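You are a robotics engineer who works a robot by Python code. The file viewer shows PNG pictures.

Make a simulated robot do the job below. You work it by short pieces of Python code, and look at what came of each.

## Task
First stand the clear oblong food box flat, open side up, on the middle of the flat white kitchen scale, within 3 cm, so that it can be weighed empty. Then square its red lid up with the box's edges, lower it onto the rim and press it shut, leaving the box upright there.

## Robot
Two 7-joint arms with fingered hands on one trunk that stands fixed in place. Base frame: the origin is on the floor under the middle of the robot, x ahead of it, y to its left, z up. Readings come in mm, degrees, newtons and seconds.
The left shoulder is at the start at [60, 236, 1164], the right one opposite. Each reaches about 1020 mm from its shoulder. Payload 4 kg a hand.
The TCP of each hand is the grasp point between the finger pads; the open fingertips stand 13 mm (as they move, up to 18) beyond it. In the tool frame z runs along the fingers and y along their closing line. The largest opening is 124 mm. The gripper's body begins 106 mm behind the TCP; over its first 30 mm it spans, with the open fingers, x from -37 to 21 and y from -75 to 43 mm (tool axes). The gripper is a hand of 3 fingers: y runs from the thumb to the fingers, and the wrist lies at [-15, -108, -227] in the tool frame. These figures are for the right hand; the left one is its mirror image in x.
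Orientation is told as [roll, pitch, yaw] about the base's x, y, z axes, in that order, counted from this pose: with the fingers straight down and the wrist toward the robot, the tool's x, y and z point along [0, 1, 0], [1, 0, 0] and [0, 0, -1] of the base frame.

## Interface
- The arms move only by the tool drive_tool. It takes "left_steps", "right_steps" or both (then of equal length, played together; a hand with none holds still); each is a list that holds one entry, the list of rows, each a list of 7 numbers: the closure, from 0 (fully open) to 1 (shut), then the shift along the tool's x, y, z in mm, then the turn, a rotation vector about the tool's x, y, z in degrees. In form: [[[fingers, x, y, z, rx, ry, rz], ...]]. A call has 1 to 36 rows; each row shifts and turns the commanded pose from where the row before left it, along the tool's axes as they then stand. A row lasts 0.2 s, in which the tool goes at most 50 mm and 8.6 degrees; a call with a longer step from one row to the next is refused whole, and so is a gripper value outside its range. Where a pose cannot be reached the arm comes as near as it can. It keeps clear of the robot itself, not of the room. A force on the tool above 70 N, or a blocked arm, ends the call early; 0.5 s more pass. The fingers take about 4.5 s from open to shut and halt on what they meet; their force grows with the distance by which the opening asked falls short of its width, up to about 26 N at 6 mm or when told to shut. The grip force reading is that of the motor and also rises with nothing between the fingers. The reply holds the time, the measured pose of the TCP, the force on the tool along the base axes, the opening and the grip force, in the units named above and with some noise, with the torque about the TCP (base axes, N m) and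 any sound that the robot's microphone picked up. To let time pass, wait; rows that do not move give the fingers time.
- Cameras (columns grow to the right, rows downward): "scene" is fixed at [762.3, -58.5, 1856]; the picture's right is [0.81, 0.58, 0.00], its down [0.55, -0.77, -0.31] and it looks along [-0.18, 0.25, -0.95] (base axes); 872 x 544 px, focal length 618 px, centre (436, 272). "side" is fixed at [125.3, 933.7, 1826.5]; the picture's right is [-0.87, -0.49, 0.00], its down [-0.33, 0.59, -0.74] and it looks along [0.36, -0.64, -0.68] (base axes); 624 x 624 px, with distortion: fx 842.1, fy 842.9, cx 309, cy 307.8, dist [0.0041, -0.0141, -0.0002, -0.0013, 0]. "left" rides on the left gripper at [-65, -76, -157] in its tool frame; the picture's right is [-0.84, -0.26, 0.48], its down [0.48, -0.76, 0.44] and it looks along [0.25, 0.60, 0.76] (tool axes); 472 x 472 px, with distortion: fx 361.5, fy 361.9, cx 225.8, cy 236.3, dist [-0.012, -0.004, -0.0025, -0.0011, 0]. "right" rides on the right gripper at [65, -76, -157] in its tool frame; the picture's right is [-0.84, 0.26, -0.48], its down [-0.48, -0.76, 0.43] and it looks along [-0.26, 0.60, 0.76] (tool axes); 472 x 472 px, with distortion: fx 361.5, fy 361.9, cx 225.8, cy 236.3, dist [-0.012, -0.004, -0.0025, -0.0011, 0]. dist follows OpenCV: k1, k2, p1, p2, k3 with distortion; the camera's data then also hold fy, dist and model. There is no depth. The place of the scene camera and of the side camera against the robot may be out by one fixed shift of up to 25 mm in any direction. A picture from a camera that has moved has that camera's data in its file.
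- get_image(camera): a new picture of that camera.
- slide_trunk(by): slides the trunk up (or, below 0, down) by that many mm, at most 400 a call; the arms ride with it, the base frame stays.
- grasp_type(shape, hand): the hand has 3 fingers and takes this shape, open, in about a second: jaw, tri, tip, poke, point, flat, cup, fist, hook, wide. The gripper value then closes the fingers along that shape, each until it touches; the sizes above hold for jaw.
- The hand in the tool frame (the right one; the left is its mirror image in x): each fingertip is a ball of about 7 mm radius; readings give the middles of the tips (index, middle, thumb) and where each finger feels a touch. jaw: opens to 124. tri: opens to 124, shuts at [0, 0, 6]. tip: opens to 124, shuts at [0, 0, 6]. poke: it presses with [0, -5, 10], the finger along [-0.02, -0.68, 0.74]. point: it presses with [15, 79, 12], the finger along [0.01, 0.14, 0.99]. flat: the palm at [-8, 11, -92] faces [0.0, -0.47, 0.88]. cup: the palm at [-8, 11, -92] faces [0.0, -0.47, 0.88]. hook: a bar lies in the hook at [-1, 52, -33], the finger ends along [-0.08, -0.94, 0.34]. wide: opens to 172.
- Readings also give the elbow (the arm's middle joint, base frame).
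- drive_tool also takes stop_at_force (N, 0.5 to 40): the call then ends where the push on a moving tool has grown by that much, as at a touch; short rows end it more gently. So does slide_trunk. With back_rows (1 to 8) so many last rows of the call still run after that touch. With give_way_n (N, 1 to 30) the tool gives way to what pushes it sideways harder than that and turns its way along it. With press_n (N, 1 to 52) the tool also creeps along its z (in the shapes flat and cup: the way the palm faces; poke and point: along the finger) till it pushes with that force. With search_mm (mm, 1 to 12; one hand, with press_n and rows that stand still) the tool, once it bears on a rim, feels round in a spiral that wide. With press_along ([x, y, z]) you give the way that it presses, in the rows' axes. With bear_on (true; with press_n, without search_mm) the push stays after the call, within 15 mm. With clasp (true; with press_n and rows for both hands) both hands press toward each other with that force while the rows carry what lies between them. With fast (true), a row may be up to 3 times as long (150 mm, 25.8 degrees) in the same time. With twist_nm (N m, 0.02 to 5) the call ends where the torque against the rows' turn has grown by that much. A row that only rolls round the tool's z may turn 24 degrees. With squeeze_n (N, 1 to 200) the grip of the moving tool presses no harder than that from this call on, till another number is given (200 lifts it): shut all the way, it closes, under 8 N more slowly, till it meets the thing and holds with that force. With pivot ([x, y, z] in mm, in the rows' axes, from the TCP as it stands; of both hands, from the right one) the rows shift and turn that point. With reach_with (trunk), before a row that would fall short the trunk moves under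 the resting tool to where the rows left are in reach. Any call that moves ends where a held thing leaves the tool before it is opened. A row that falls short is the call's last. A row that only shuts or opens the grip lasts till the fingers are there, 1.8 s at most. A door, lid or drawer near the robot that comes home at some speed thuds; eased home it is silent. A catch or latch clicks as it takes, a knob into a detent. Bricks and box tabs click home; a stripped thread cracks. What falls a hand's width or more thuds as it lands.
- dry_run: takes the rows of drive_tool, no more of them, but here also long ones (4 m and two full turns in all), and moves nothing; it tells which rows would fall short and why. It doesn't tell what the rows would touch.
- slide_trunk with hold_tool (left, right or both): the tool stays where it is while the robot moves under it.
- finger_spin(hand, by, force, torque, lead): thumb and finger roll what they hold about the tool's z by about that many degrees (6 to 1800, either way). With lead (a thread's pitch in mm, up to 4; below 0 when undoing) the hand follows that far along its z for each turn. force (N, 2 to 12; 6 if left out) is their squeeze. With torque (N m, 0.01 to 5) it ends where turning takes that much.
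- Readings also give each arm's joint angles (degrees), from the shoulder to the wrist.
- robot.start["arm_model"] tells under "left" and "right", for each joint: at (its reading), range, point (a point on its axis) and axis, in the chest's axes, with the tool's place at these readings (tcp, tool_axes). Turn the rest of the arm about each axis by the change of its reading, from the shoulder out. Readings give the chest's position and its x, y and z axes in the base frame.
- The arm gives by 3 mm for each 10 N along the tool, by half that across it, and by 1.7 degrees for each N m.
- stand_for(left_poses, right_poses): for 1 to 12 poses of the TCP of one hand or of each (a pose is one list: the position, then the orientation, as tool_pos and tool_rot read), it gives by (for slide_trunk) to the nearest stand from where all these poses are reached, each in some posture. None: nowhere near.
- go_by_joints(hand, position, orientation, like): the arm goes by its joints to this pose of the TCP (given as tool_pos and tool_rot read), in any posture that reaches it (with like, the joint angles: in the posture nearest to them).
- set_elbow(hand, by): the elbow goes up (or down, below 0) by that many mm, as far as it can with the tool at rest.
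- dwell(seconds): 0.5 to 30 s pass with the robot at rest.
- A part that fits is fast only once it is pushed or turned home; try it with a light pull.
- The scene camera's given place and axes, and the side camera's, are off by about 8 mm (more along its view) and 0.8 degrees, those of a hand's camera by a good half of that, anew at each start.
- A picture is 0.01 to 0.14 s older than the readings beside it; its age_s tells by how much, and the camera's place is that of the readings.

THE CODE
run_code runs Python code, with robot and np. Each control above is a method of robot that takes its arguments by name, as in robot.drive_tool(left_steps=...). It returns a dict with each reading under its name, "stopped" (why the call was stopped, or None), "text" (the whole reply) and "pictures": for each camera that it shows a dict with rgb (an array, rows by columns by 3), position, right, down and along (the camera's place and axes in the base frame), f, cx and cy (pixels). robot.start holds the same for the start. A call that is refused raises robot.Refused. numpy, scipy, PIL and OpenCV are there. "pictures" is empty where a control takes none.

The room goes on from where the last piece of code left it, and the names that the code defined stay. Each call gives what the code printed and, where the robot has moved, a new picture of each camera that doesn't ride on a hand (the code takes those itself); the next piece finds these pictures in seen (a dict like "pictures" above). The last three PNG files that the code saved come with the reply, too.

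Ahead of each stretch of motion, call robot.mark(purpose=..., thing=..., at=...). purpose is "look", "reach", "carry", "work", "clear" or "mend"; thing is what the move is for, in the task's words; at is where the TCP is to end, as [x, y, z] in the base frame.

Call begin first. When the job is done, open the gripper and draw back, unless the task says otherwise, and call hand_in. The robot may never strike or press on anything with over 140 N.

Request:
begin()

```text
The code runs in /workdir/runs/start0.
t: 0.0
left_tool_pos: [575.6, 388.4, 1189.7]
left_tool_rot: [0.0, 0.1, -0.1]
left_wrist_force: [-0.3, 0.2, -0.1]
left_wrist_torque: [0.0, -0.03, -0.02]
left_width: 123.6
left_grip_force: 0.2
left_shape: jaw
left_fingertips: [[-8.5, 69.3, 5.2], [8.5, 68.8, 5.1], [-0.4, -68.5, 2.2]]
left_joint angles: [6.7, 2.0, -3.1, 109.4, -19.6, 29.6, -2.9]
left_elbow: [110.6, 379.8, 1535.2]
right_tool_pos: [597.2, -57.6, 1201.4]
right_tool_rot: [0.0, 0.0, 0.0]
right_wrist_force: [0.7, -1.0, 0.0]
right_wrist_torque: [-0.02, 0.03, 0.0]
right_width: 123.8
right_grip_force: 0.1
right_shape: jaw
right_fingertips: [[7.9, 68.8, 5.5], [-9.3, 69.1, 4.8], [-0.2, -68.9, 2.0]]
right_joint angles: [-26.2, 18.0, 4.2, 105.6, -54.1, 43.4, 59.8]
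right_elbow: [203.2, -293.9, 1531.5]
trunk travel left (down, up): [-527.0, 63.0]
chest position: [2.6, 0.9, 1163.2]
chest axes: [[1.0, 0.0002, -0.0016], [-0.0002, 1.0, -0.0006], [0.0016, 0.0006, 1.0]]
at 0 s; pictures: scene, side
```

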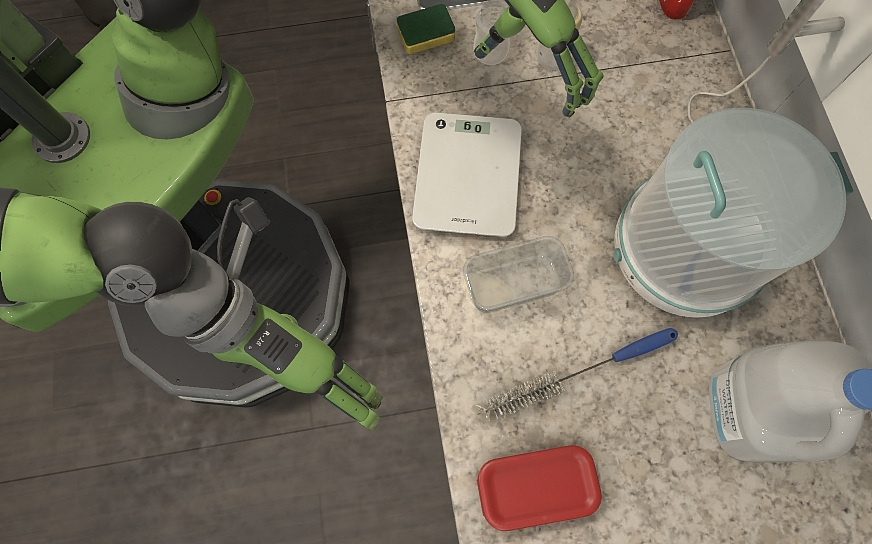

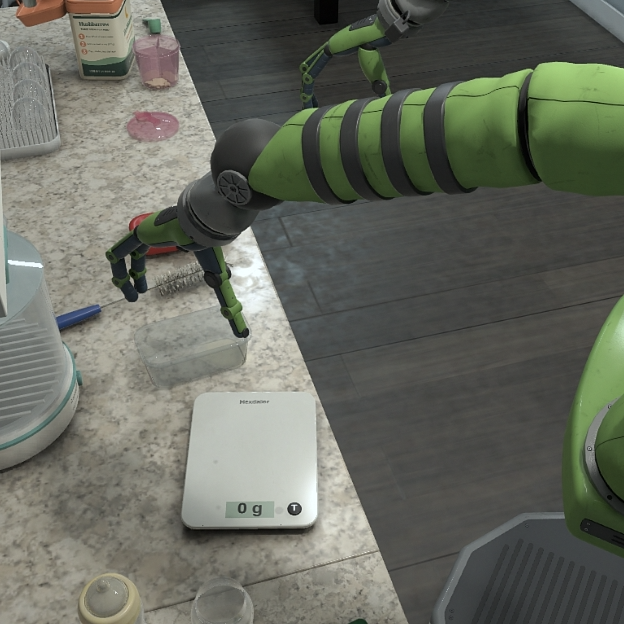

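```python
import cv2, json
from PIL import Image
S=robot.start
print(S.keys())
print(S['arm_model'])
P={}
for c in ['scene','side','left','right']:
    r=robot.get_image(camera=c)
    P[c]=r['pictures'][c]
    print(c,{k:v for k,v in P[c].items() if k!='rgb'})
    Image.fromarray(P[c]['rgb']).save(f'{c}0.png')
def crop(p,box,s,name):
    im=Image.fromarray(p['rgb']).crop(box)
    im=im.resize((im.width*s,im.height*s),Image.BICUBIC); im.save(name)
crop(P['scene'],(400,100,620,330),4,'a.png')
```

```text
dict_keys(['stopped', 'text', 't', 'left_tool_pos', 'left_tool_rot', 'left_wrist_force', 'left_wrist_torque', 'left_width', 'left_grip_force', 'left_shape', 'left_fingertips', 'left_joint angles', 'left_elbow', 'right_tool_pos', 'right_tool_rot', 'right_wrist_force', 'right_wrist_torque', 'right_width', 'right_grip_force', 'right_shape', 'right_fingertips', 'right_joint angles', 'right_elbow', 'trunk travel left (down, up)', 'chest position', 'chest axes', 'pictures', 'arm_model'])
{'left': {'at': [6.71, 2.01, -3.12, 109.39, -19.6, 29.57, -2.87], 'range': [[-129.0, 129.0], [-84.0, 118.0], [-147.0, 147.0], [2.0, 147.0], [-164.0, 164.0], [-115.0, 115.0], [-172.0, 172.0]], 'point': [[58.4, 176.0, -161.2], [58.2, 234.9, 0.5], [62.2, 276.1, 112.4], [110.2, 378.2, 369.8], [233.3, 396.0, 356.3], [465.2, 402.3, 256.2], [507.4, 402.3, 200.4]], 'axis': [[-0.0015, 0.3423, 0.9396], [-0.1163, 0.9331, -0.3402], [-0.0334, -0.346, -0.9377], [-0.1702, 0.9264, -0.3358], [-0.9179, -0.0251, 0.3961], [-0.04, 0.9988, -0.0295], [-0.6034, -0.0006, 0.7974]], 'slides': [False, False, False, False, False, False, False], 'tcp': [573.2, 387.4, 29.7], 'tool_axes': [[-0.0002, 1.0, 0.0006], [1.0, 0.0001, 0.002], [0.002, 0.0006, -1.0]]}, 'right': {'at': [-26.21, 18.02, 4.24, 105.59, -54.1, 43.42, 59.78],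 'range': [[-129.0, 129.0], [-84.0, 118.0], [-147.0, 147.0], [2.0, 147.0], [-164.0, 164.0], [-115.0, 115.0], [-172.0, 172.0]], 'point': [[58.4, -177.2, -161.4], [58.2, -236.3, 0.2], [91.1, -260.0, 112.4], [200.1, -293.1, 369.4], [304.0, -224.1, 359.7], [484.4, -74.0, 266.2], [526.6, -73.9, 210.4]], 'axis': [[0.0015, 0.3435, -0.9392], [-0.4422, 0.8426, 0.3075], [0.276, -0.1983, 0.9405], [-0.504, 0.8033, 0.3173], [0.7141, 0.5942, -0.3701], [-0.6891, 0.5035, -0.5212], [0.6035, 0.0005, -0.7974]], 'slides': [False, False, False, False, False, False, False], 'tcp': [592.4, -58.7, 39.7], 'tool_axes': [[-0.0001, 1.0, 0.0006], [1.0, 0.0001, 0.0021], [0.0021, 0.0006, -1.0]]}}
scene {'position': array([ 762.3,  -58.5, 1856. ]), 'right': array([0.8135, 0.5816, 0.    ]), 'down': array([ 0.5532, -0.7737, -0.3089]), 'along': array([-0.1796,  0.2512, -0.9511]), 'f': 617.6, 'cx': 436.0, 'cy': 272.0, 'age_s': 0.063}
side {'position': array([ 125.3,  933.7, 1826.5]), 'right': array([-0.8722, -0.4891,  0.    ]), 'down': array([-0.3311,  0.5905, -0.736 ]), 'along': array([ 0.36  , -0.6419, -0.677 ]), 'f': 842.1, 'cx': 309.0, 'cy': 307.8, 'fy': 842.9, 'dist': array([ 0.0041, -0.0141, -0.0002, -0.0013,  0.    ]), 'model': 'radial', 'age_s': 0.08}
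left {'position': array([ 500.9,  324. , 1347.9]), 'right': array([-0.2565, -0.8385, -0.4808]), 'down': array([-0.7608,  0.4819, -0.4346]), 'along': array([ 0.596 ,  0.2543, -0.7616]), 'f': 361.5, 'cx': 225.8, 'cy': 236.3, 'fy': 361.9, 'dist': array([-0.012 , -0.004 , -0.0025, -0.0011,  0.    ]), 'model': 'radial', 'age_s': 0.025}
right {'position': array([ 520.3,    6.7, 1358.6]), 'right': array([ 0.258 , -0.8364,  0.4836]), 'down': array([-0.7596, -0.485 , -0.4334]), 'along': array([ 0.5971, -0.2554, -0.7604]), 'f': 361.5, 'cx': 225.8, 'cy': 236.3, 'fy': 361.9, 'dist': array([-0.012 , -0.004 , -0.0025, -0.0011,  0.    ]), 'model': 'radial', 'age_s': 0.03}
at 0 s; pictures: left0.png, right0.png, a.png
```

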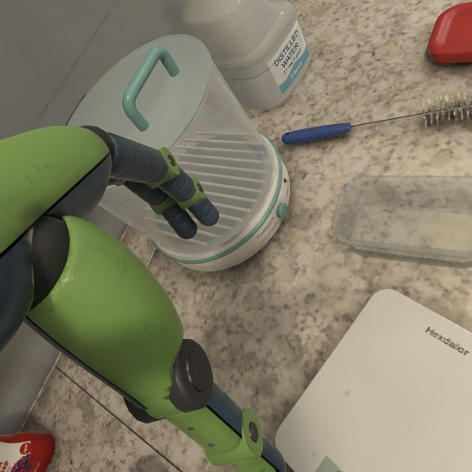

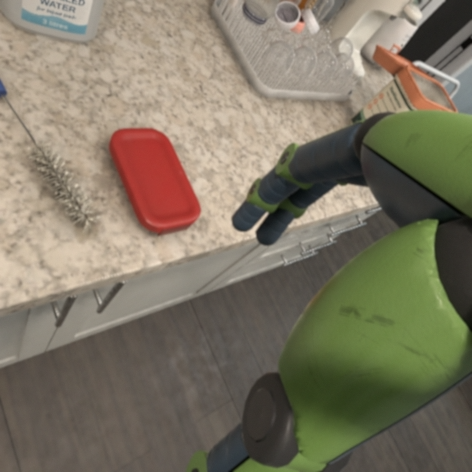

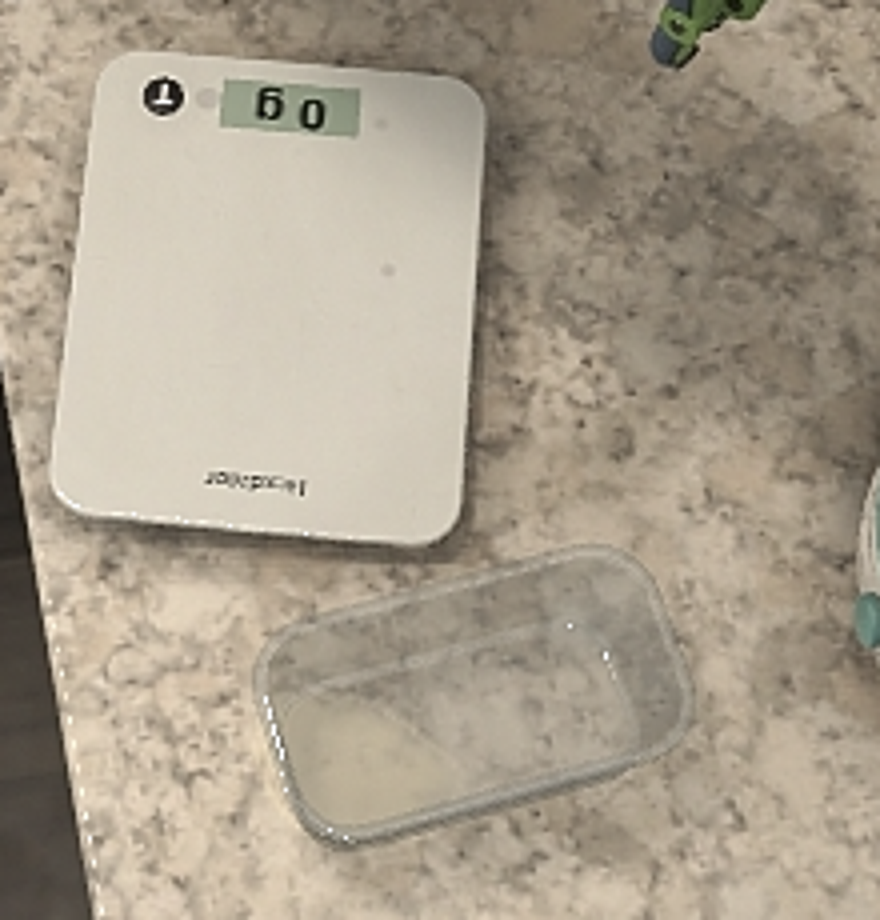

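```python
crop(P['side'],(110,290,330,540),4,'a.png')
crop(P['scene'],(460,430,620,544),6,'b.png')
crop(P['right'],(90,110,220,250),7,'c.png')
```

```text
at 0 s; pictures: a.png, b.png, c.png
```

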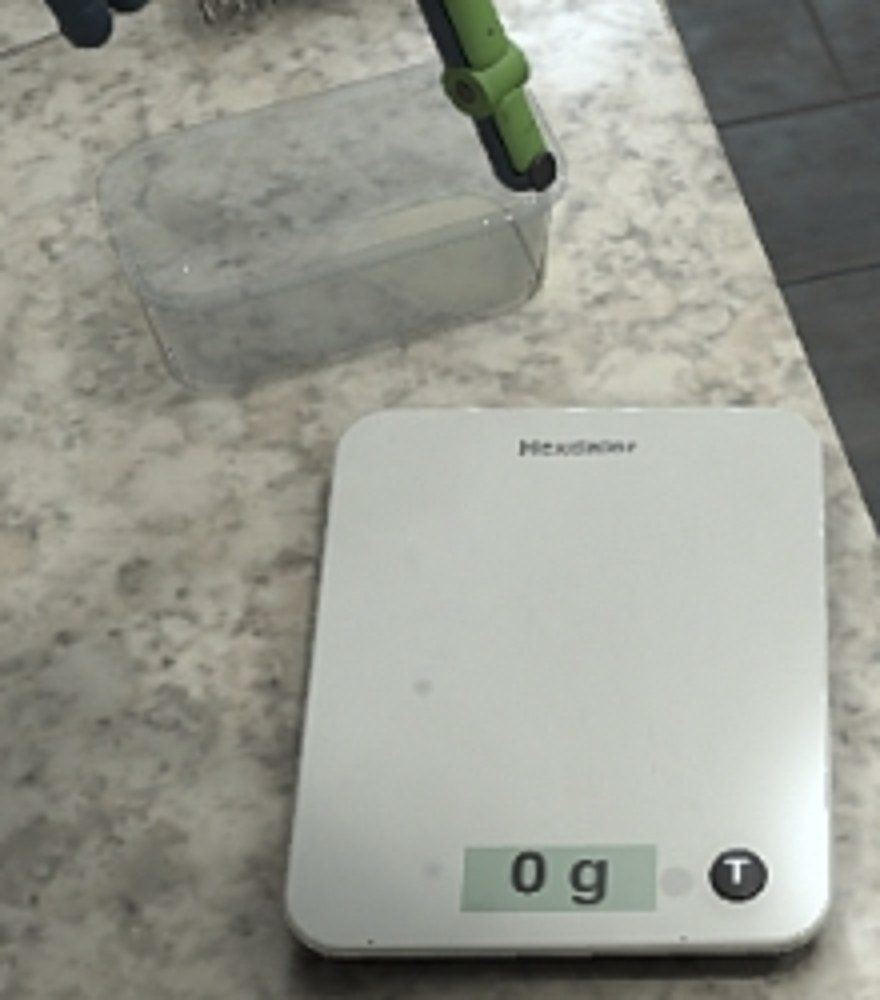

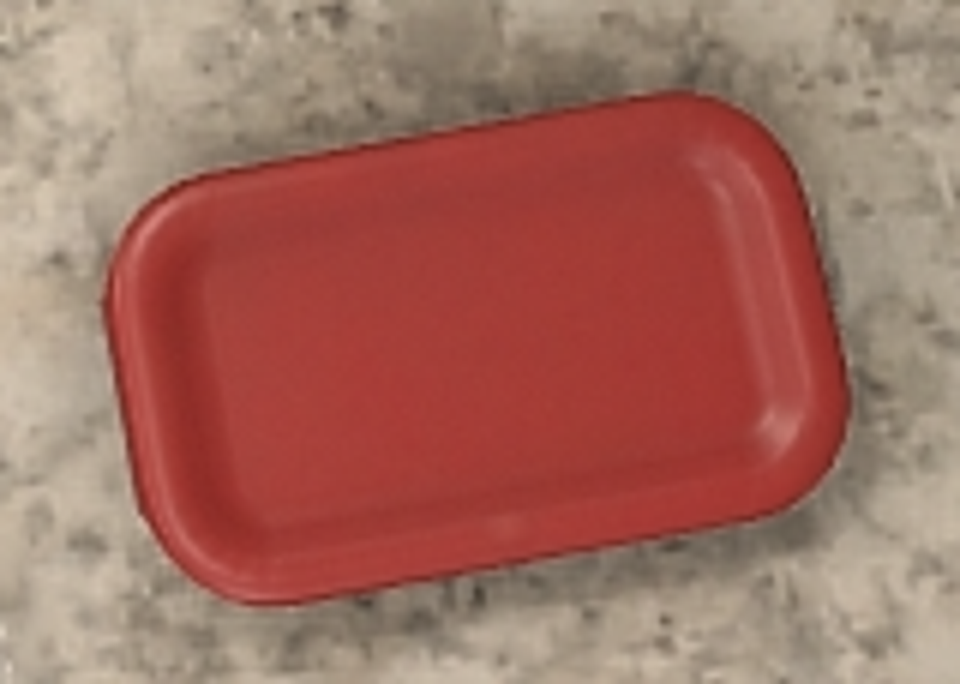

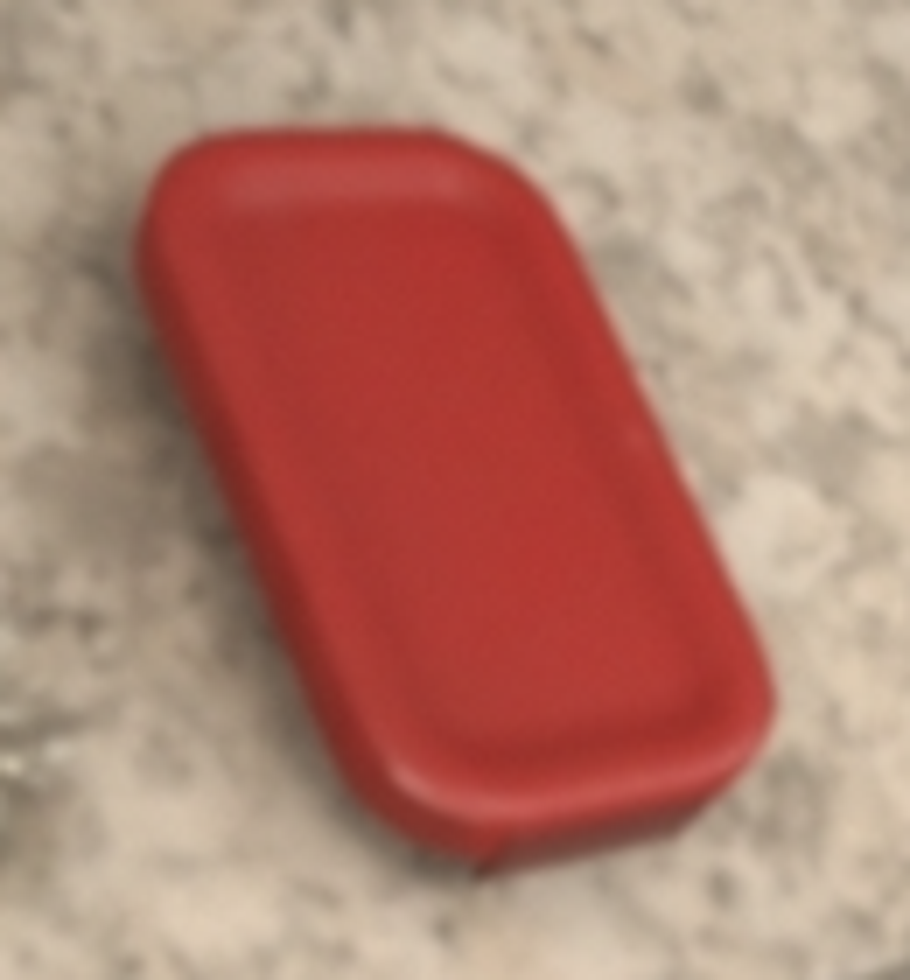

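```python
from scipy.spatial.transform import Rotation as Rot
from scipy.optimize import least_squares
np.set_printoptions(precision=2,suppress=True,linewidth=150)
def KD(p):
    K=np.array([[p['f'],0,p['cx']],[0,p.get('fy',p['f']),p['cy']],[0,0,1.]])
    return K,np.array(p.get('dist',np.zeros(5)),float)
def Rc(p):
    M=np.array([p['right'],p['down'],p['along']],float)
    u,s,v=np.linalg.svd(M); return u@v
def proj(p,X):
    X=np.atleast_2d(X).astype(float); K,D=KD(p)
    Xc=(X-p['position'])@Rc(p).T
    return cv2.projectPoints(Xc,np.zeros(3),np.zeros(3),K,D)[0][:,0]
def ray(p,uv):
    uv=np.atleast_2d(uv).astype(float);K,D=KD(p)
    n=cv2.undistortPoints(uv[:,None],K,D)[:,0]
    d=np.c_[n,np.ones(len(n))]@Rc(p); return d/np.linalg.norm(d,axis=1)[:,None]
def onz(p,uv,z):
    d=ray(p,uv); t=(z-p['position'][2])/d[:,2]; return p['position']+d*t[:,None]
def tri(obs):
    A=np.zeros((3,3));b=np.zeros(3)
    for p,uv in obs:
        d=ray(p,uv)[0];M=np.eye(3)-np.outer(d,d);A+=M;b+=M@p['position']
    X=np.linalg.solve(A,b)
    return X,[ (proj(p,X)[0]-uv).round(1) for p,uv in obs]
print('T',tri([(P['scene'],(400+163/4,100+96/4)),(P['side'],(110+738/4,290+874/4))]))
print('dot',tri([(P['scene'],(400+388/4,100+270/4)),(P['side'],(110+422/4,290+687/4))]))
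print('dot',tri([(P['scene'],(400+388/4,100+270/4)),(P['left'],(347,393))]))
print('dot',tri([(P['side'],(110+422/4,290+687/4)),(P['left'],(347,393))]))
print('brush',tri([(P['scene'],(613,357)),(P['left'],(351,127))]))
print('brush',tri([(P['scene'],(613,357)),(P['right'],(4,95))]))
print('brush',tri([(P['left'],(351,127)),(P['right'],(4,95))]))
print('lid',tri([(P['scene'],(460+478/6,430+348/6)),(P['right'],(90+460/7,110+470/7))]))
crop(P['left'],(272,0,472,472),3,'a.png')
```

```text
T (array([438.06, 410.93, 923.77]), [array([0.6, 0. ]), array([ 0.9, -0.1])])
dot (array([564.16, 398.73, 923.85]), [array([ 1.4, -0. ]), array([ 1.8, -0. ])])
dot (array([565.69, 390.37, 938.79]), [array([ 0.2, -0.1]), array([0.3, 0.1])])
dot (array([570.03, 394.64, 915.2 ]), [array([0.3, 0.1]), array([-0.3, -0.3])])
brush (array([882.26, 229.81, 935.49]), [array([-0.2,  0.1]), array([-0.2, -0. ])])
brush (array([885.48, 232.9 , 916.9 ]), [array([-0.6,  1.8]), array([-2.3, -1.3])])
brush (array([884.8 , 227.59, 925.43]), [array([1.9, 2.7]), array([ 1.3, -3.3])])
lid (array([893.82,   4.55, 923.99]), [array([-2.7,  3.2]), array([-3. , -2.5])])
at 0 s; pictures: a.png
```

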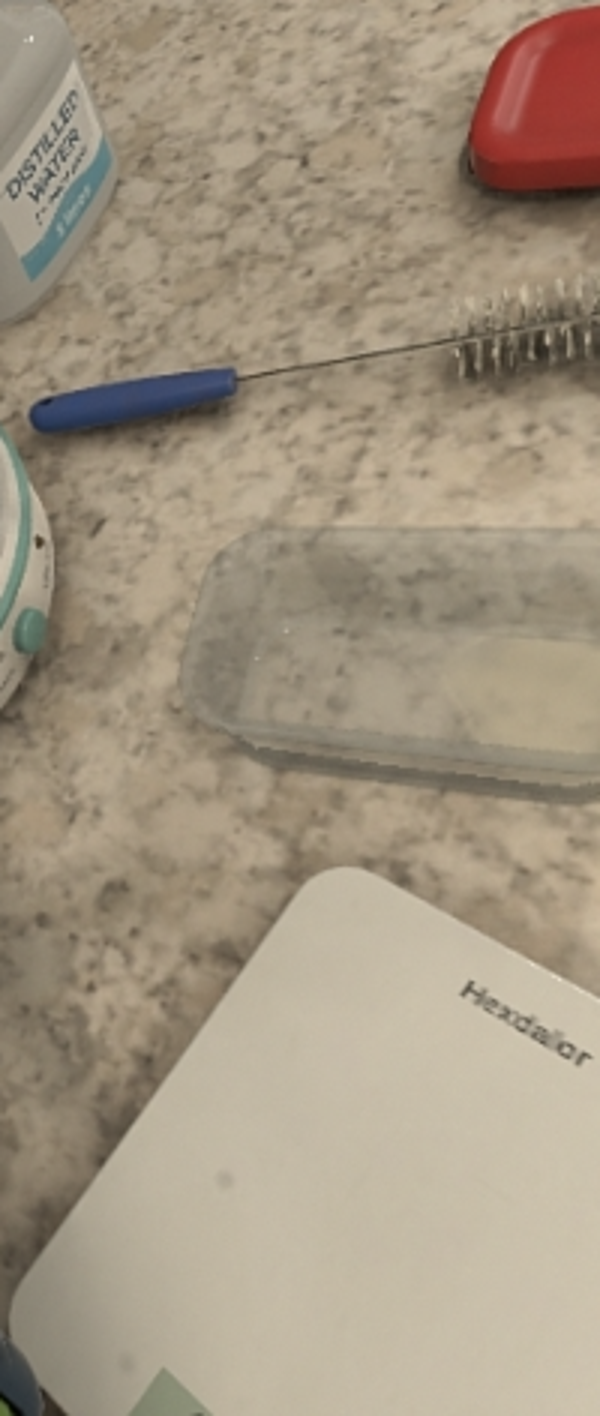

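```python
R0=np.array([[0,1,0],[1,0,0],[0,0,-1.]]).T
def toolR(rot): return Rot.from_euler('xyz',rot,degrees=True).as_matrix()@R0
def avgpic(c,n=6):
    ims=[];pos=[];rs=[]
    for i in range(n):
        r=robot.get_image(camera=c);p=r['pictures'][c];ims.append(p['rgb'].astype(float));pos.append([p['position'],p['right'],p['down'],p['along']]);rs.append(r)
    p=dict(p);p['rgb']=np.mean(ims,0).round().astype(np.uint8)
    p['position'],p['right'],p['down'],p['along']=np.mean(pos,0)
    p['r']=rs
    return p
for c in P: P[c]=avgpic(c)
print(P['left']['r'][0].keys()); print(P['left']['r'][0]['text'])
def tipsW(r,h): return np.array(r[h+'_tool_pos'])+np.array(r[h+'_fingertips'])@toolR(r[h+'_tool_rot']).T
tiles=[]
def tile(p,c,half=24,s=8,pts=[]):
    x0=int(round(c[0]))-half;y0=int(round(c[1]))-half
    im=Image.fromarray(p['rgb']).crop((x0,y0,x0+2*half,y0+2*half)).resize((2*half*s,2*half*s),Image.BICUBIC)
    im=np.array(im)
    im=(255*(im/255.)**0.7).astype(np.uint8)
    for q,rad in pts:
        cv2.circle(im,(int((q[0]-x0+.5)*s),int((q[1]-y0+.5)*s)),int(rad*s),(255,0,0),1)
    cv2.putText(im,f'{x0},{y0}',(5,15),0,0.5,(255,255,0))
    return im
for c,h in [('scene','left'),('scene','right'),('side','left'),('side','right'),('left','left'),('right','right')]:
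    T=tipsW(S,h);uv=proj(P[c],T);rad=7*P[c]['f']/((T-P[c]['position'])@P[c]['along'])
    print(c,h,uv.round(1).tolist(),rad)
    pts=list(zip(uv,rad))
    tiles.append(tile(P[c],uv[:2].mean(0),pts=pts,half=30,s=6))
    if c in('scene','side'):tiles.append(tile(P[c],uv[2],pts=pts,half=30,s=6))
tiles+= [tiles[0]*0]*2
Image.fromarray(np.vstack([np.hstack(tiles[i:i+4]) for i in (0,4,8)])).save('a.png')
```

```text
dict_keys(['stopped', 'text', 'taken', 'pictures'])
taken
scene left [[563.8, 114.3], [570.7, 104.4], [476.6, 53.9]] [5.61 5.58 5.45]
scene right [[366.1, 409.2], [356.2, 423.0], [260.0, 339.4]] [6.68 6.73 6.48]
side left [[151.8, 284.9], [143.1, 293.5], [248.5, 327.6]] [6.03 6.1  6.41]
side right [[315.3, 108.8], [320.6, 103.3], [402.1, 127.9]] [4.71 4.67 4.89]
left left [[217.6, 217.6], [195.3, 231.4], [280.3, 477.5]] [11.27 11.07 17.81]
right right [[235.6, 215.7], [258.7, 228.4], [172.8, 473.2]] [11.24 11.04 17.78]
at 0 s; pictures: a.png
```

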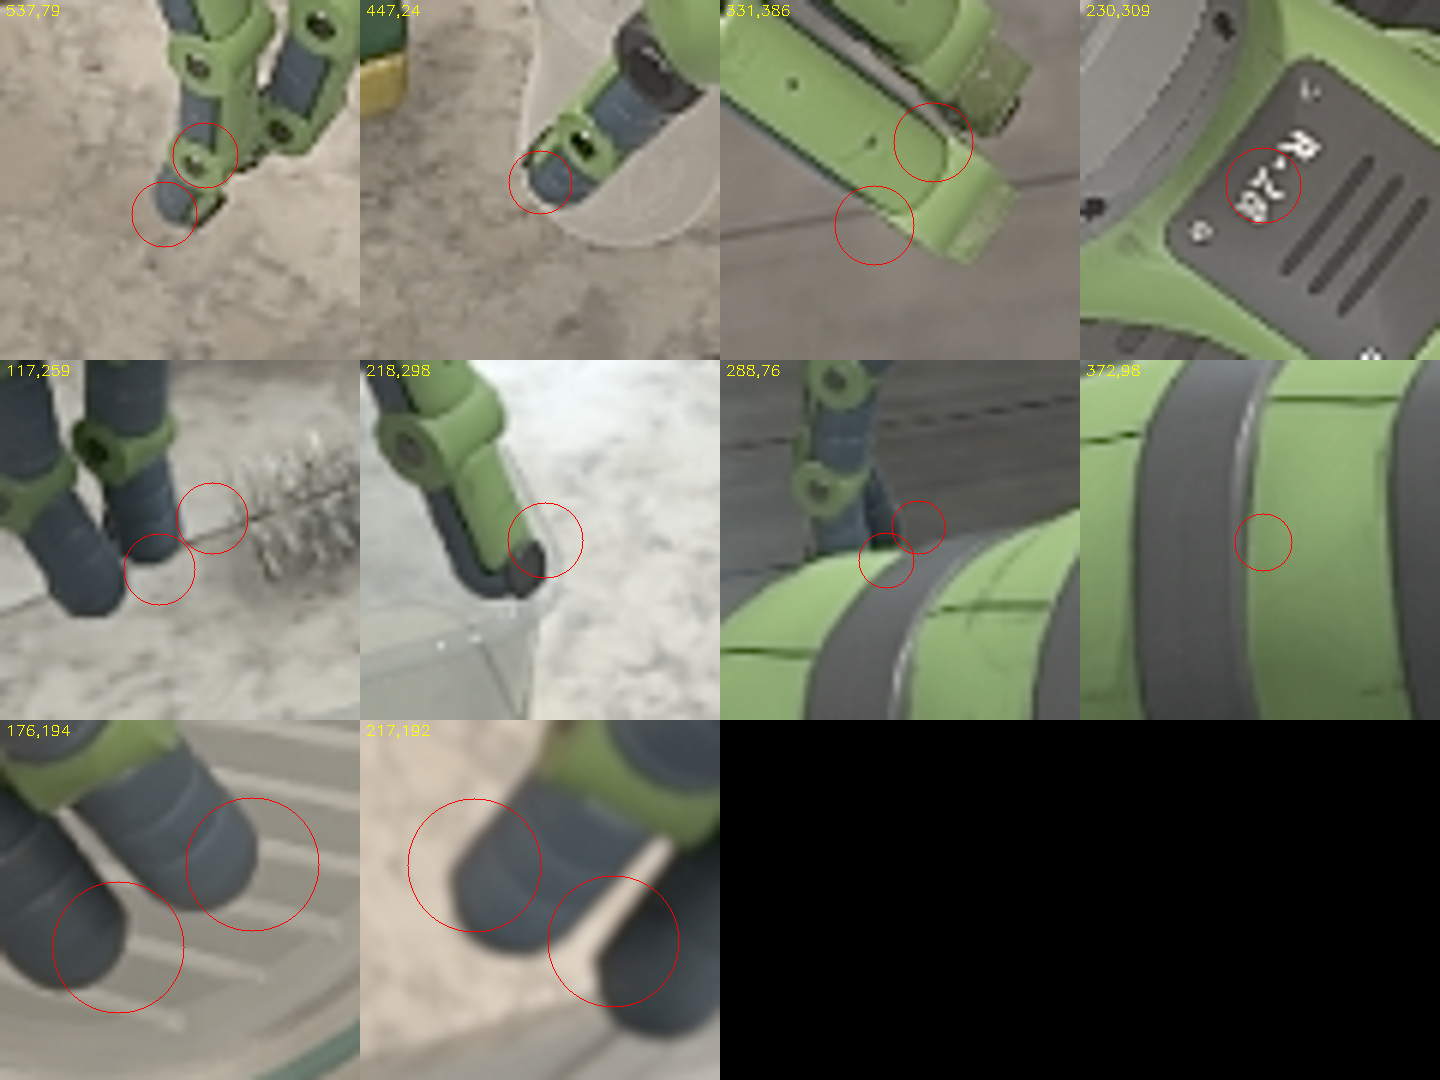

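```python
def ortho(p,z,x0=350,x1=1150,y0=-250,y1=600,res=1.0):
    xs=np.arange(x0,x1,res);ys=np.arange(y1,y0,-res)
    X,Y=np.meshgrid(xs,ys);W=np.c_[X.ravel(),Y.ravel(),np.full(X.size,z)]
    Xc=(W-p['position'])@Rc(p).T;K,D=KD(p)
    x=Xc[:,0]/Xc[:,2];y=Xc[:,1]/Xc[:,2];r2=x*x+y*y;k=1+D[0]*r2+D[1]*r2*r2
    u=K[0,0]*(x*k+2*D[2]*x*y+D[3]*(r2+2*x*x))+K[0,2];v=K[1,1]*(y*k+D[2]*(r2+2*y*y)+2*D[3]*x*y)+K[1,2]
    bad=(Xc[:,2]<10)|(r2>1.5);u[bad]=-99
    return cv2.remap(p['rgb'],u.reshape(X.shape).astype(np.float32),v.reshape(X.shape).astype(np.float32),cv2.INTER_CUBIC)
O={c:ortho(P[c],905) for c in P}
Image.fromarray(np.vstack([np.hstack([O['scene'],O['side']]),np.hstack([O['left'],O['right']])])).save('a.png')
```

```text
at 0 s; pictures: a.png
```

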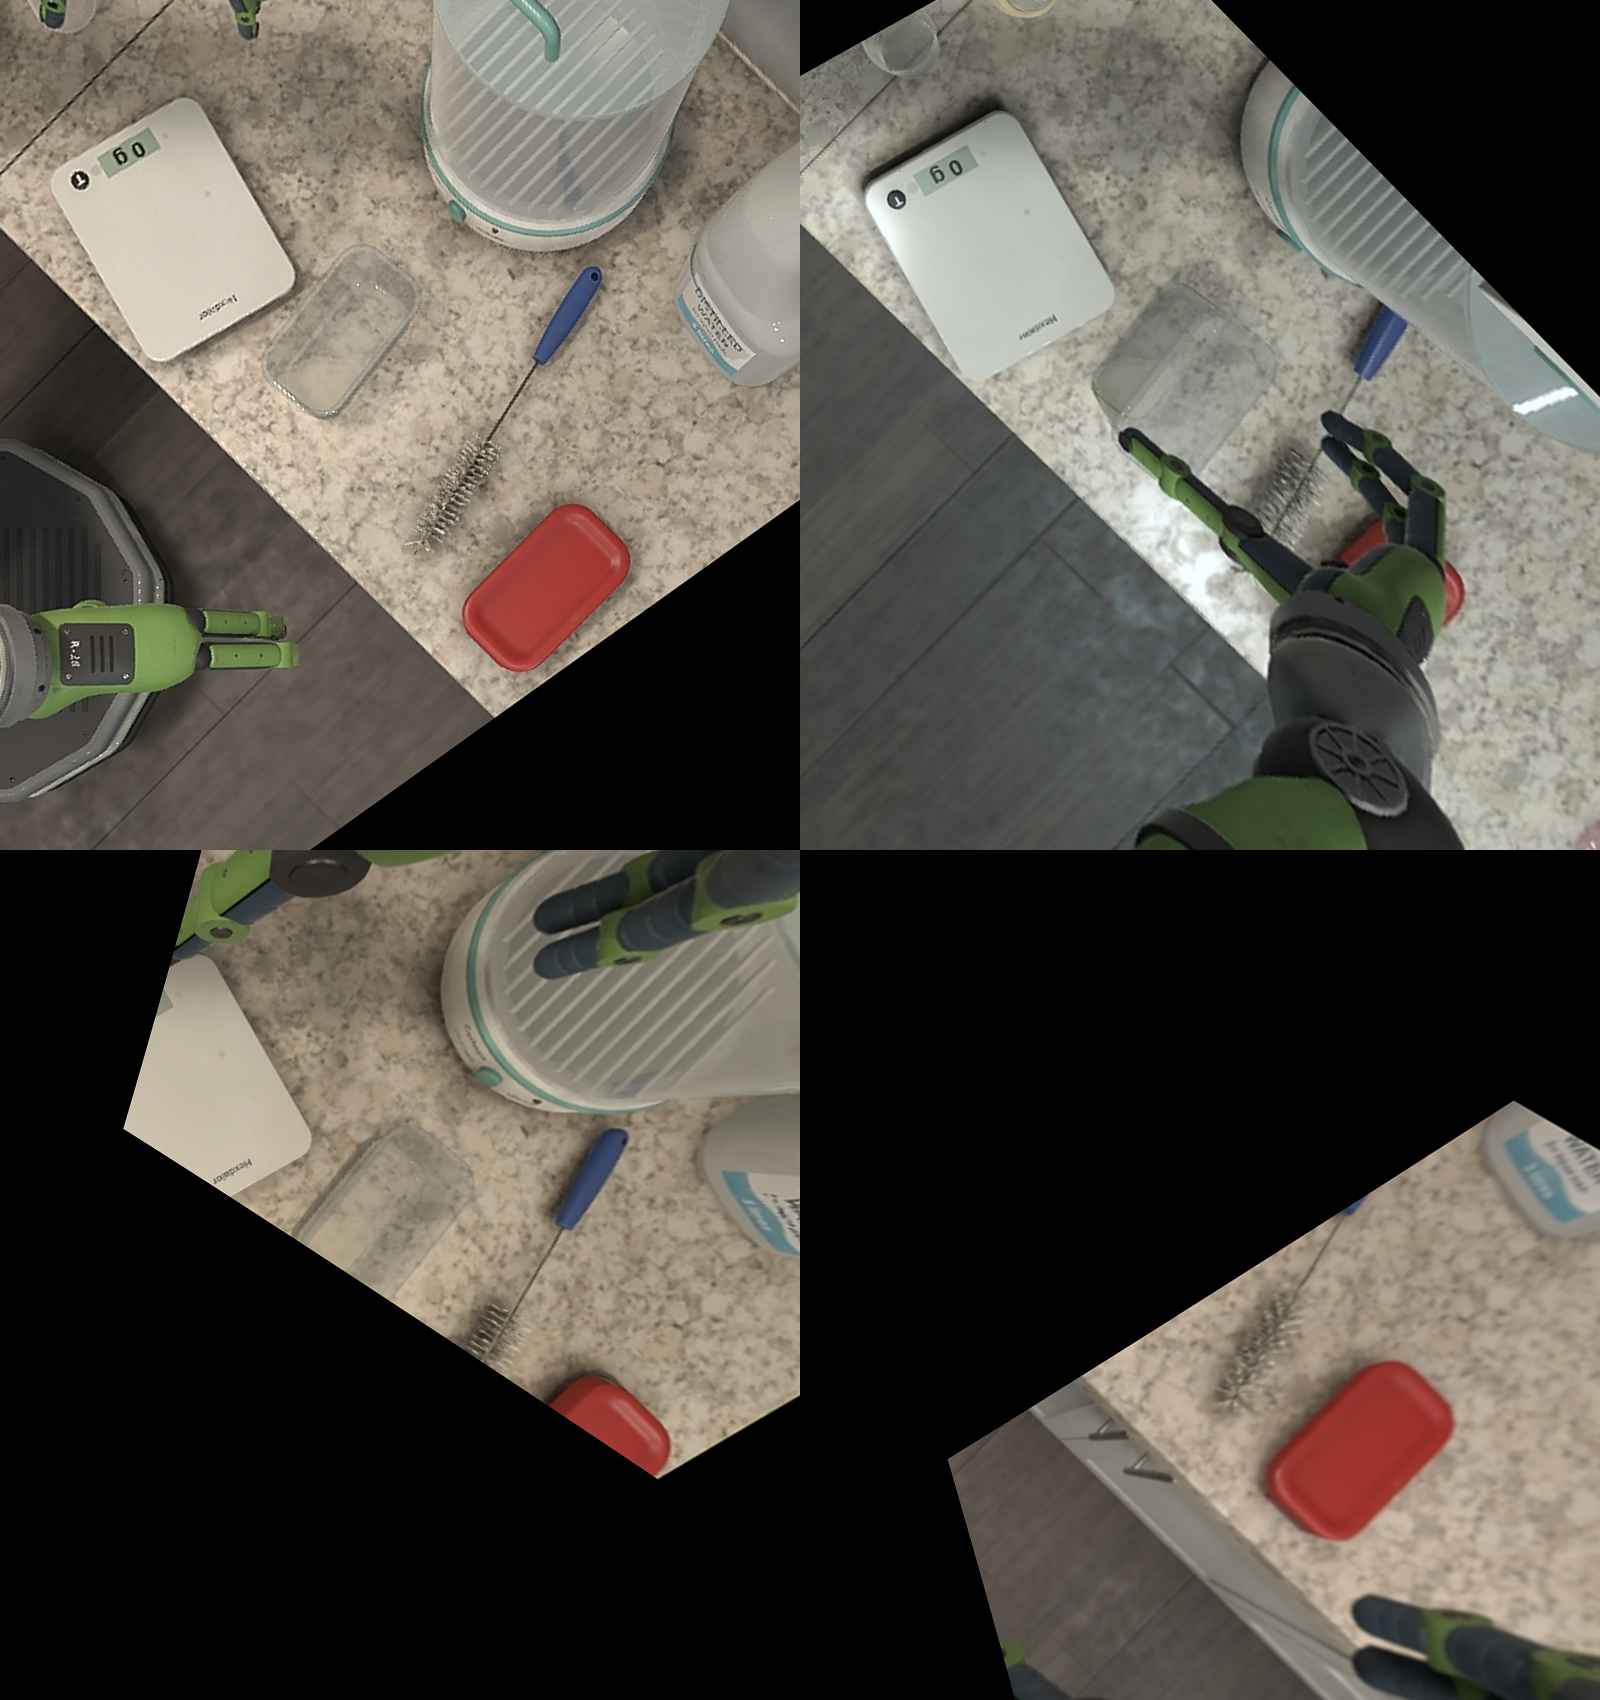

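```python
def hp(im):
    g=cv2.cvtColor(im,cv2.COLOR_RGB2GRAY).astype(np.float32)
    return cv2.GaussianBlur(g,(0,0),1.5)-cv2.GaussianBlur(g,(0,0),8)
BX=dict(x0=300,x1=1250,y0=-250,y1=750)
def matches(pa,pb,z,ra=None,rb=None,h=20,sr=28,thr=0.75,step=22,excl=[]):
    # pa,pb (corrected) pictures; returns pixel pairs
    A=ortho(pa,z,**BX);B=ortho(pb,z,**BX);a=hp(A);b=hp(B);out=[]
    va=cv2.erode((A.sum(2)>150).astype(np.uint8),np.ones((3,3)));vb=cv2.erode((B.sum(2)>150).astype(np.uint8),np.ones((3,3)))
    for y in range(h+sr,a.shape[0]-h-sr,step):
        for x in range(h+sr,a.shape[1]-h-sr,step):
            W=np.array([BX['x0']+x,BX['y1']-y,z])
            if W[0]+W[1]<770: continue
            if any(cv2.pointPolygonTest(np.array(e,np.float32),(float(W[0]),float(W[1])),True)>-h*1.2 for e in excl): continue
            if va[y-h:y+h+1,x-h:x+h+1].mean()<0.98: continue
            t=a[y-h:y+h+1,x-h:x+h+1]
            m=cv2.matchTemplate(b[y-h-sr:y+h+sr+1,x-h-sr:x+h+sr+1],t,cv2.TM_CCOEFF_NORMED)
            _,mx,_,(i,j)=cv2.minMaxLoc(m)
            if mx<thr or i in(0,2*sr) or j in (0,2*sr): continue
            if vb[y+j-sr-h:y+j-sr+h+1,x+i-sr-h:x+i-sr+h+1].mean()<0.98: continue
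            dx=0.5*(m[j,i-1]-m[j,i+1])/(m[j,i-1]-2*mx+m[j,i+1]);dy=0.5*(m[j-1,i]-m[j+1,i])/(m[j-1,i]-2*mx+m[j+1,i])
            W2=W+[i-sr+dx,-(j-sr+dy),0]
            out.append(np.r_[proj(pa,W)[0],proj(pb,W2)[0]])
    return np.array(out)
def o2w(pts): return [(350+x,600-y) for x,y in pts]
EX_scale=o2w([(45,170),(190,90),(305,285),(160,370)]);EX_box=o2w([(255,370),(355,235),(470,340),(350,470)])
EX_fix=[o2w([(420,-150),(420,230),(560,270),(700,170),(900,100),(900,-150)]),o2w([(670,270),(730,390),(900,390),(900,100),(760,150)]),o2w([(400,550),(440,555),(610,275),(585,260)])]
EX_lid=o2w([(455,610),(570,495),(640,565),(520,680)])
EX=[EX_scale,EX_box,EX_lid]+EX_fix
M={}
for a,b in [('scene','side'),('scene','left'),('scene','right'),('left','right'),('side','left'),('side','right')]:
    M[a,b]=matches(P[a],P[b],905,excl=EX);print(a,b,len(M[a,b]))
def corr(p,d):
    q=dict(p);R=Rc(p);q['position']=p['position']+d[:3]@R
    R2=Rot.from_rotvec(d[3:6],degrees=True).as_matrix().T@R
    q['right'],q['down'],q['along']=R2;return q
TL=tipsW(S,'left');TR=tipsW(S,'right')
# (cam name, picture, world point, pixel, sigma)
FT=[('left',P['left'],TL[0],(208.2,215.2),1.),('left',P['left'],TL[1],(186.3,228.2),1.),('right',P['right'],TR[0],(242.3,219.8),1.),('right',P['right'],TR[1],(266.5,234),1.),
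('side',P['side'],TL[0],(139.8,286.3),1.),('side',P['side'],TL[1],(131.2,295.5),1.),('side',P['side'],TL[2],(240.3,331.3),1.),('scene',P['scene'],TL[0],(567.3,111),1.),('scene',P['scene'],TL[2],(479.8,53),1.)]
MM=[(a,P[a],b,P[b],m) for (a,b),m in M.items() if len(m)]
cams=['scene','side','left','right']
def resid(x,verbose=False):
    d={c:x[6*i:6*i+6] for i,c in enumerate(cams)};z=x[24];sh=x[25:28];r=[]
    for c in ['scene','side']:
        r+=[(d[c][:3]-Rc(P[c])@sh)/np.array([6,6,10]),d[c][3:]/0.6]
    for c in ['left','right']:
        r+=[d[c][:3]/np.array([3,3,5]),d[c][3:]/0.35]
    r.append(sh/12)
    for c,p,X,uv,s in FT:
        e=(proj(corr(p,d[c]),X)[0]-uv);r.append(e/s)
        if verbose:print(c,e)
    for a,pa,b,pb,m in MM:
        e=(onz(corr(pa,d[a]),m[:,:2],z)-onz(corr(pb,d[b]),m[:,2:],z))[:,:2]
        n=np.linalg.norm(e,axis=1)
        if verbose:print(a,b,len(m),np.median(n))
        e=e/np.sqrt(1+(n/1.0)**2)[:,None]**0.9
        r.append(e.ravel()/1.0*min(1,np.sqrt(30/len(m))))
    return np.concatenate(r)
x0=np.zeros(28);x0[24]=905
sol=least_squares(resid,x0);resid(sol.x,True);print(sol.x[:24].reshape(4,6),sol.x[24:])
print(np.sqrt(np.diag(np.linalg.inv(sol.jac.T@sol.jac))))
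```

```text
scene side 132
scene left 144
scene right 79
left right 77
side left 107
side right 126
left [ 0.26 -0.52]
left [0.49 0.05]
right [-0.28  0.25]
right [ 0.16 -0.6 ]
side [0.71 0.89]
side [0.31 0.46]
side [-0.68 -0.38]
scene [-0.21  0.41]
scene [ 0.58 -0.83]
scene side 132 0.15603821377092847
scene left 144 0.11659885755281102
scene right 79 0.17771908281357504
left right 77 0.10734372800036159
side left 107 0.12096950127544871
side right 126 0.17676197915457303
[[-1.42  7.11 -7.39  0.16 -0.35  0.16]
 [-1.02  0.79 22.5   0.24  0.56  0.02]
 [ 5.49 -0.36 -4.74 -0.62  0.09  0.15]
 [-3.77 -3.42 14.54 -0.01  0.1   0.26]] [910.98   3.8   -6.43  -4.87]
[2.52 2.38 2.33 0.14 0.15 0.12 2.36 1.64 3.41 0.09 0.12 0.1  0.76 0.58 1.12 0.1  0.13 0.1  0.66 0.61 1.54 0.13 0.12 0.08 1.28 4.35 4.52 5.35]
at 0 s; pictures: none, as the robot has not moved
```

```python
D={c:sol.x[6*i:6*i+6] for i,c in enumerate(cams)};ZC=sol.x[24]
C={c:corr(P[c],D[c]) for c in cams}
print('T',tri([(C['scene'],(400+163/4-.5,100+96/4-.5)),(C['side'],(110+738/4-.5,290+874/4-.5))]))
print('dot',tri([(C['scene'],(400+388/4-.5,100+270/4-.5)),(C['side'],(110+422/4-.5,290+687/4-.5)),(C['left'],(272+225/3-.5,1180/3-.5))]))
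def gridortho(p,z,x0,x1,y0,y1,res):
    o=ortho(p,z,x0,x1,y0,y1,res).copy()
    for x in range(int(np.ceil(x0/50)*50),int(x1),50):
        for y in range(int(np.ceil(y0/50)*50),int(y1),50):
            cv2.drawMarker(o,(int((x-x0)/res),int((y1-y)/res)),(0,0,255),cv2.MARKER_CROSS,8)
    return o
ims=[gridortho(C[c],975,580,820,130,370,0.4) for c in ['scene','side','left']]
Image.fromarray(np.hstack(ims)).save('a.png')
ims=[gridortho(C[c],928,780,1020,-110,130,0.4) for c in ['scene','right','left']]
Image.fromarray(np.hstack(ims)).save('b.png')
```

```text
T (array([434.33, 401.15, 930.76]), [array([0.2, 0. ]), array([ 0.3, -0. ])])
dot (array([559.27, 388.22, 929.48]), [array([0.1, 0. ]), array([ 0.2, -0. ]), array([-0. ,  0.1])])
at 0 s; pictures: a.png, b.png
```

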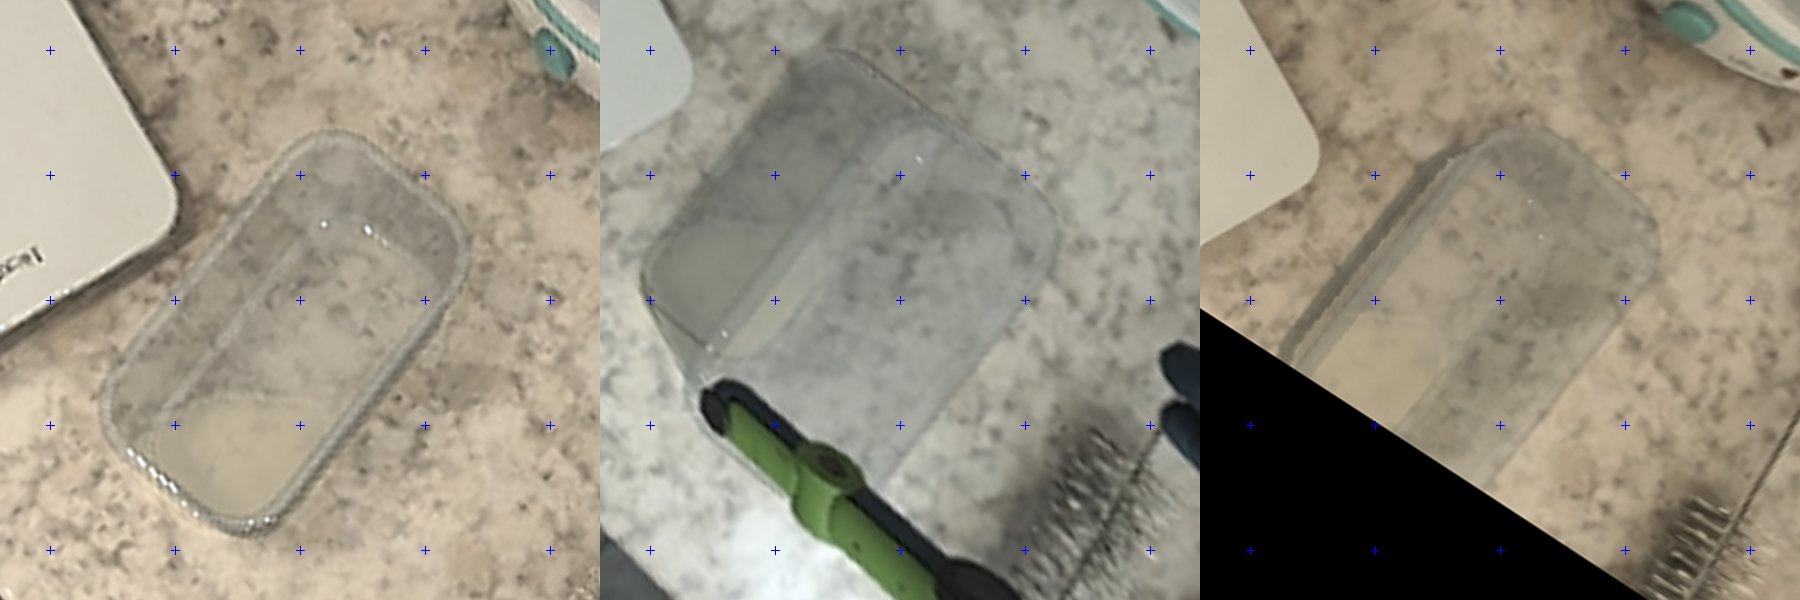

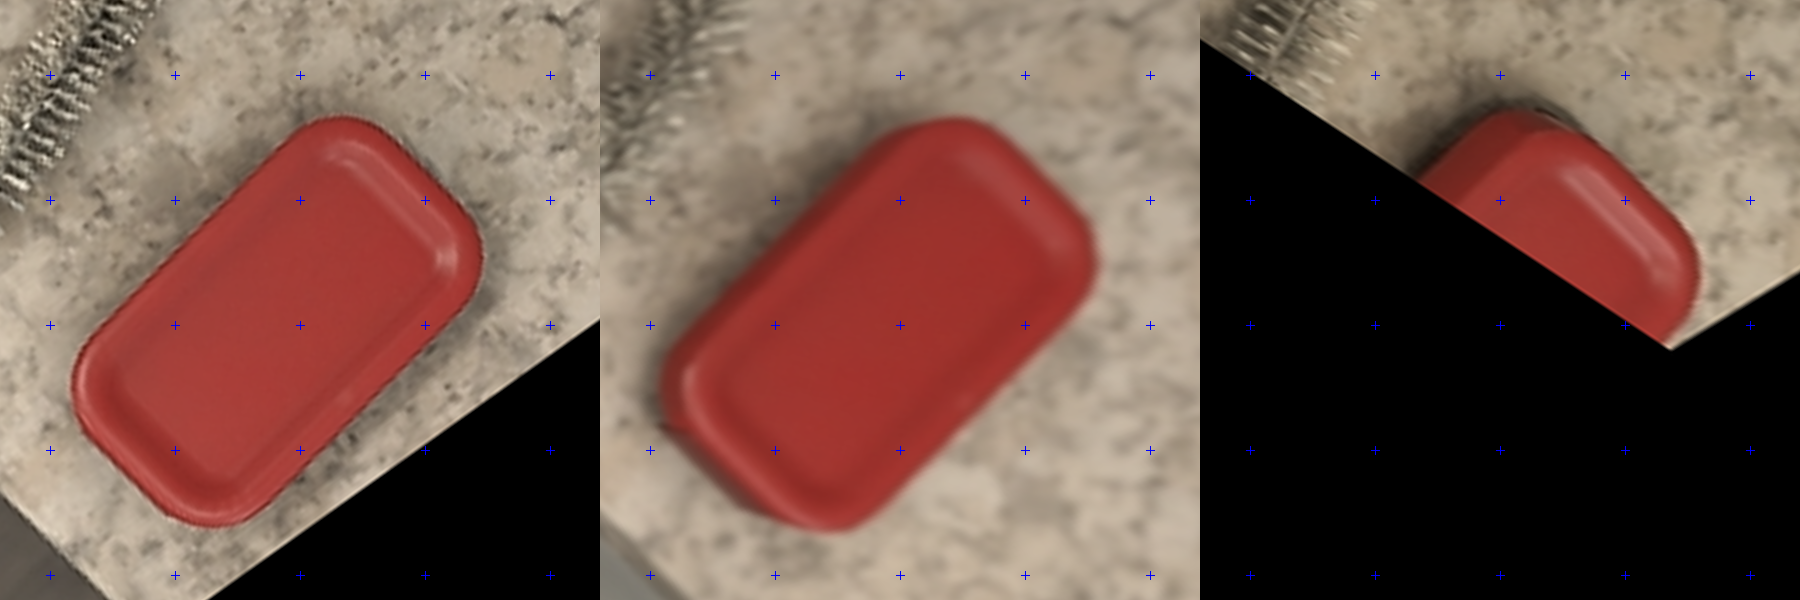

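```python
def rrect(cx,cy,ang,L,W,r,z,n=12,m=12):
    pts=[];nr=[]
    cs=[(L/2-r,W/2-r),(-L/2+r,W/2-r),(-L/2+r,-W/2+r),(L/2-r,-W/2+r)]
    for k,c in enumerate(cs):
        for t in np.linspace(0,np.pi/2,n):
            a=t+k*np.pi/2;pts.append([c[0]+r*np.cos(a),c[1]+r*np.sin(a)]);nr.append([np.cos(a),np.sin(a)])
        c2=cs[(k+1)%4]
        for t in np.linspace(0,1,m+2)[1:-1]:
            pts.append([c[0]+(c2[0]-c[0])*t+r*np.cos(a),c[1]+(c2[1]-c[1])*t+r*np.sin(a)]);nr.append([np.cos(a),np.sin(a)])
    a=np.radians(ang);R=np.array([[np.cos(a),-np.sin(a)],[np.sin(a),np.cos(a)]])
    p=np.array(pts)@R.T+[cx,cy]
    return np.c_[p,np.full(len(p),z)]
def aligned(p,cx,cy,ang,z,hx=110,hy=80,res=0.3,grid=True):
    xs=np.arange(-hx,hx,res);ys=np.arange(hy,-hy,-res);X,Y=np.meshgrid(xs,ys);a=np.radians(ang)
    W=np.c_[cx+X.ravel()*np.cos(a)-Y.ravel()*np.sin(a),cy+X.ravel()*np.sin(a)+Y.ravel()*np.cos(a),np.full(X.size,z)]
    Xc=(W-p['position'])@Rc(p).T;K,Dd=KD(p)
    x=Xc[:,0]/Xc[:,2];y=Xc[:,1]/Xc[:,2];r2=x*x+y*y;k=1+Dd[0]*r2+Dd[1]*r2*r2
    u=K[0,0]*(x*k+2*Dd[2]*x*y+Dd[3]*(r2+2*x*x))+K[0,2];v=K[1,1]*(y*k+Dd[2]*(r2+2*y*y)+2*Dd[3]*x*y)+K[1,2]
    o=cv2.remap(p['rgb'],u.reshape(X.shape).astype(np.float32),v.reshape(X.shape).astype(np.float32),cv2.INTER_CUBIC)
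    if grid:
        for t in range(-hx//10*10,hx,10):
            cv2.drawMarker(o,(int((t+hx)/res),int(hy/res)),(0,0,255) if t%50 else (255,255,0),cv2.MARKER_CROSS,7)
        for t in range(-hy//10*10,hy,10):
            cv2.drawMarker(o,(int(hx/res),int((hy-t)/res)),(0,0,255) if t%50 else (255,255,0),cv2.MARKER_CROSS,7)
    return o
def enh(o,g=2.0): 
    m=np.median(o[o.sum(2)>0]);return np.clip((o.astype(float)-m)*g+128,0,255).astype(np.uint8)
ims=[enh(aligned(C[c],694.5,237,53,976)) for c in ['scene','side','left']]+[enh(aligned(C['side'],694.5,237,53,912))]
Image.fromarray(np.vstack([np.hstack(ims[:2]),np.hstack(ims[2:])])).save('a.png')
ims=[aligned(C[c],891,1.5,45,z) for c,z in [('scene',926),('right',926),('left',926),('right',911)]]
Image.fromarray(np.vstack([np.hstack(ims[:2]),np.hstack(ims[2:])])).save('b.png')
crop(P['left'],(412,0,472,80),12,'c.png')
```

```text
at 0 s; pictures: a.png, b.png, c.png
```

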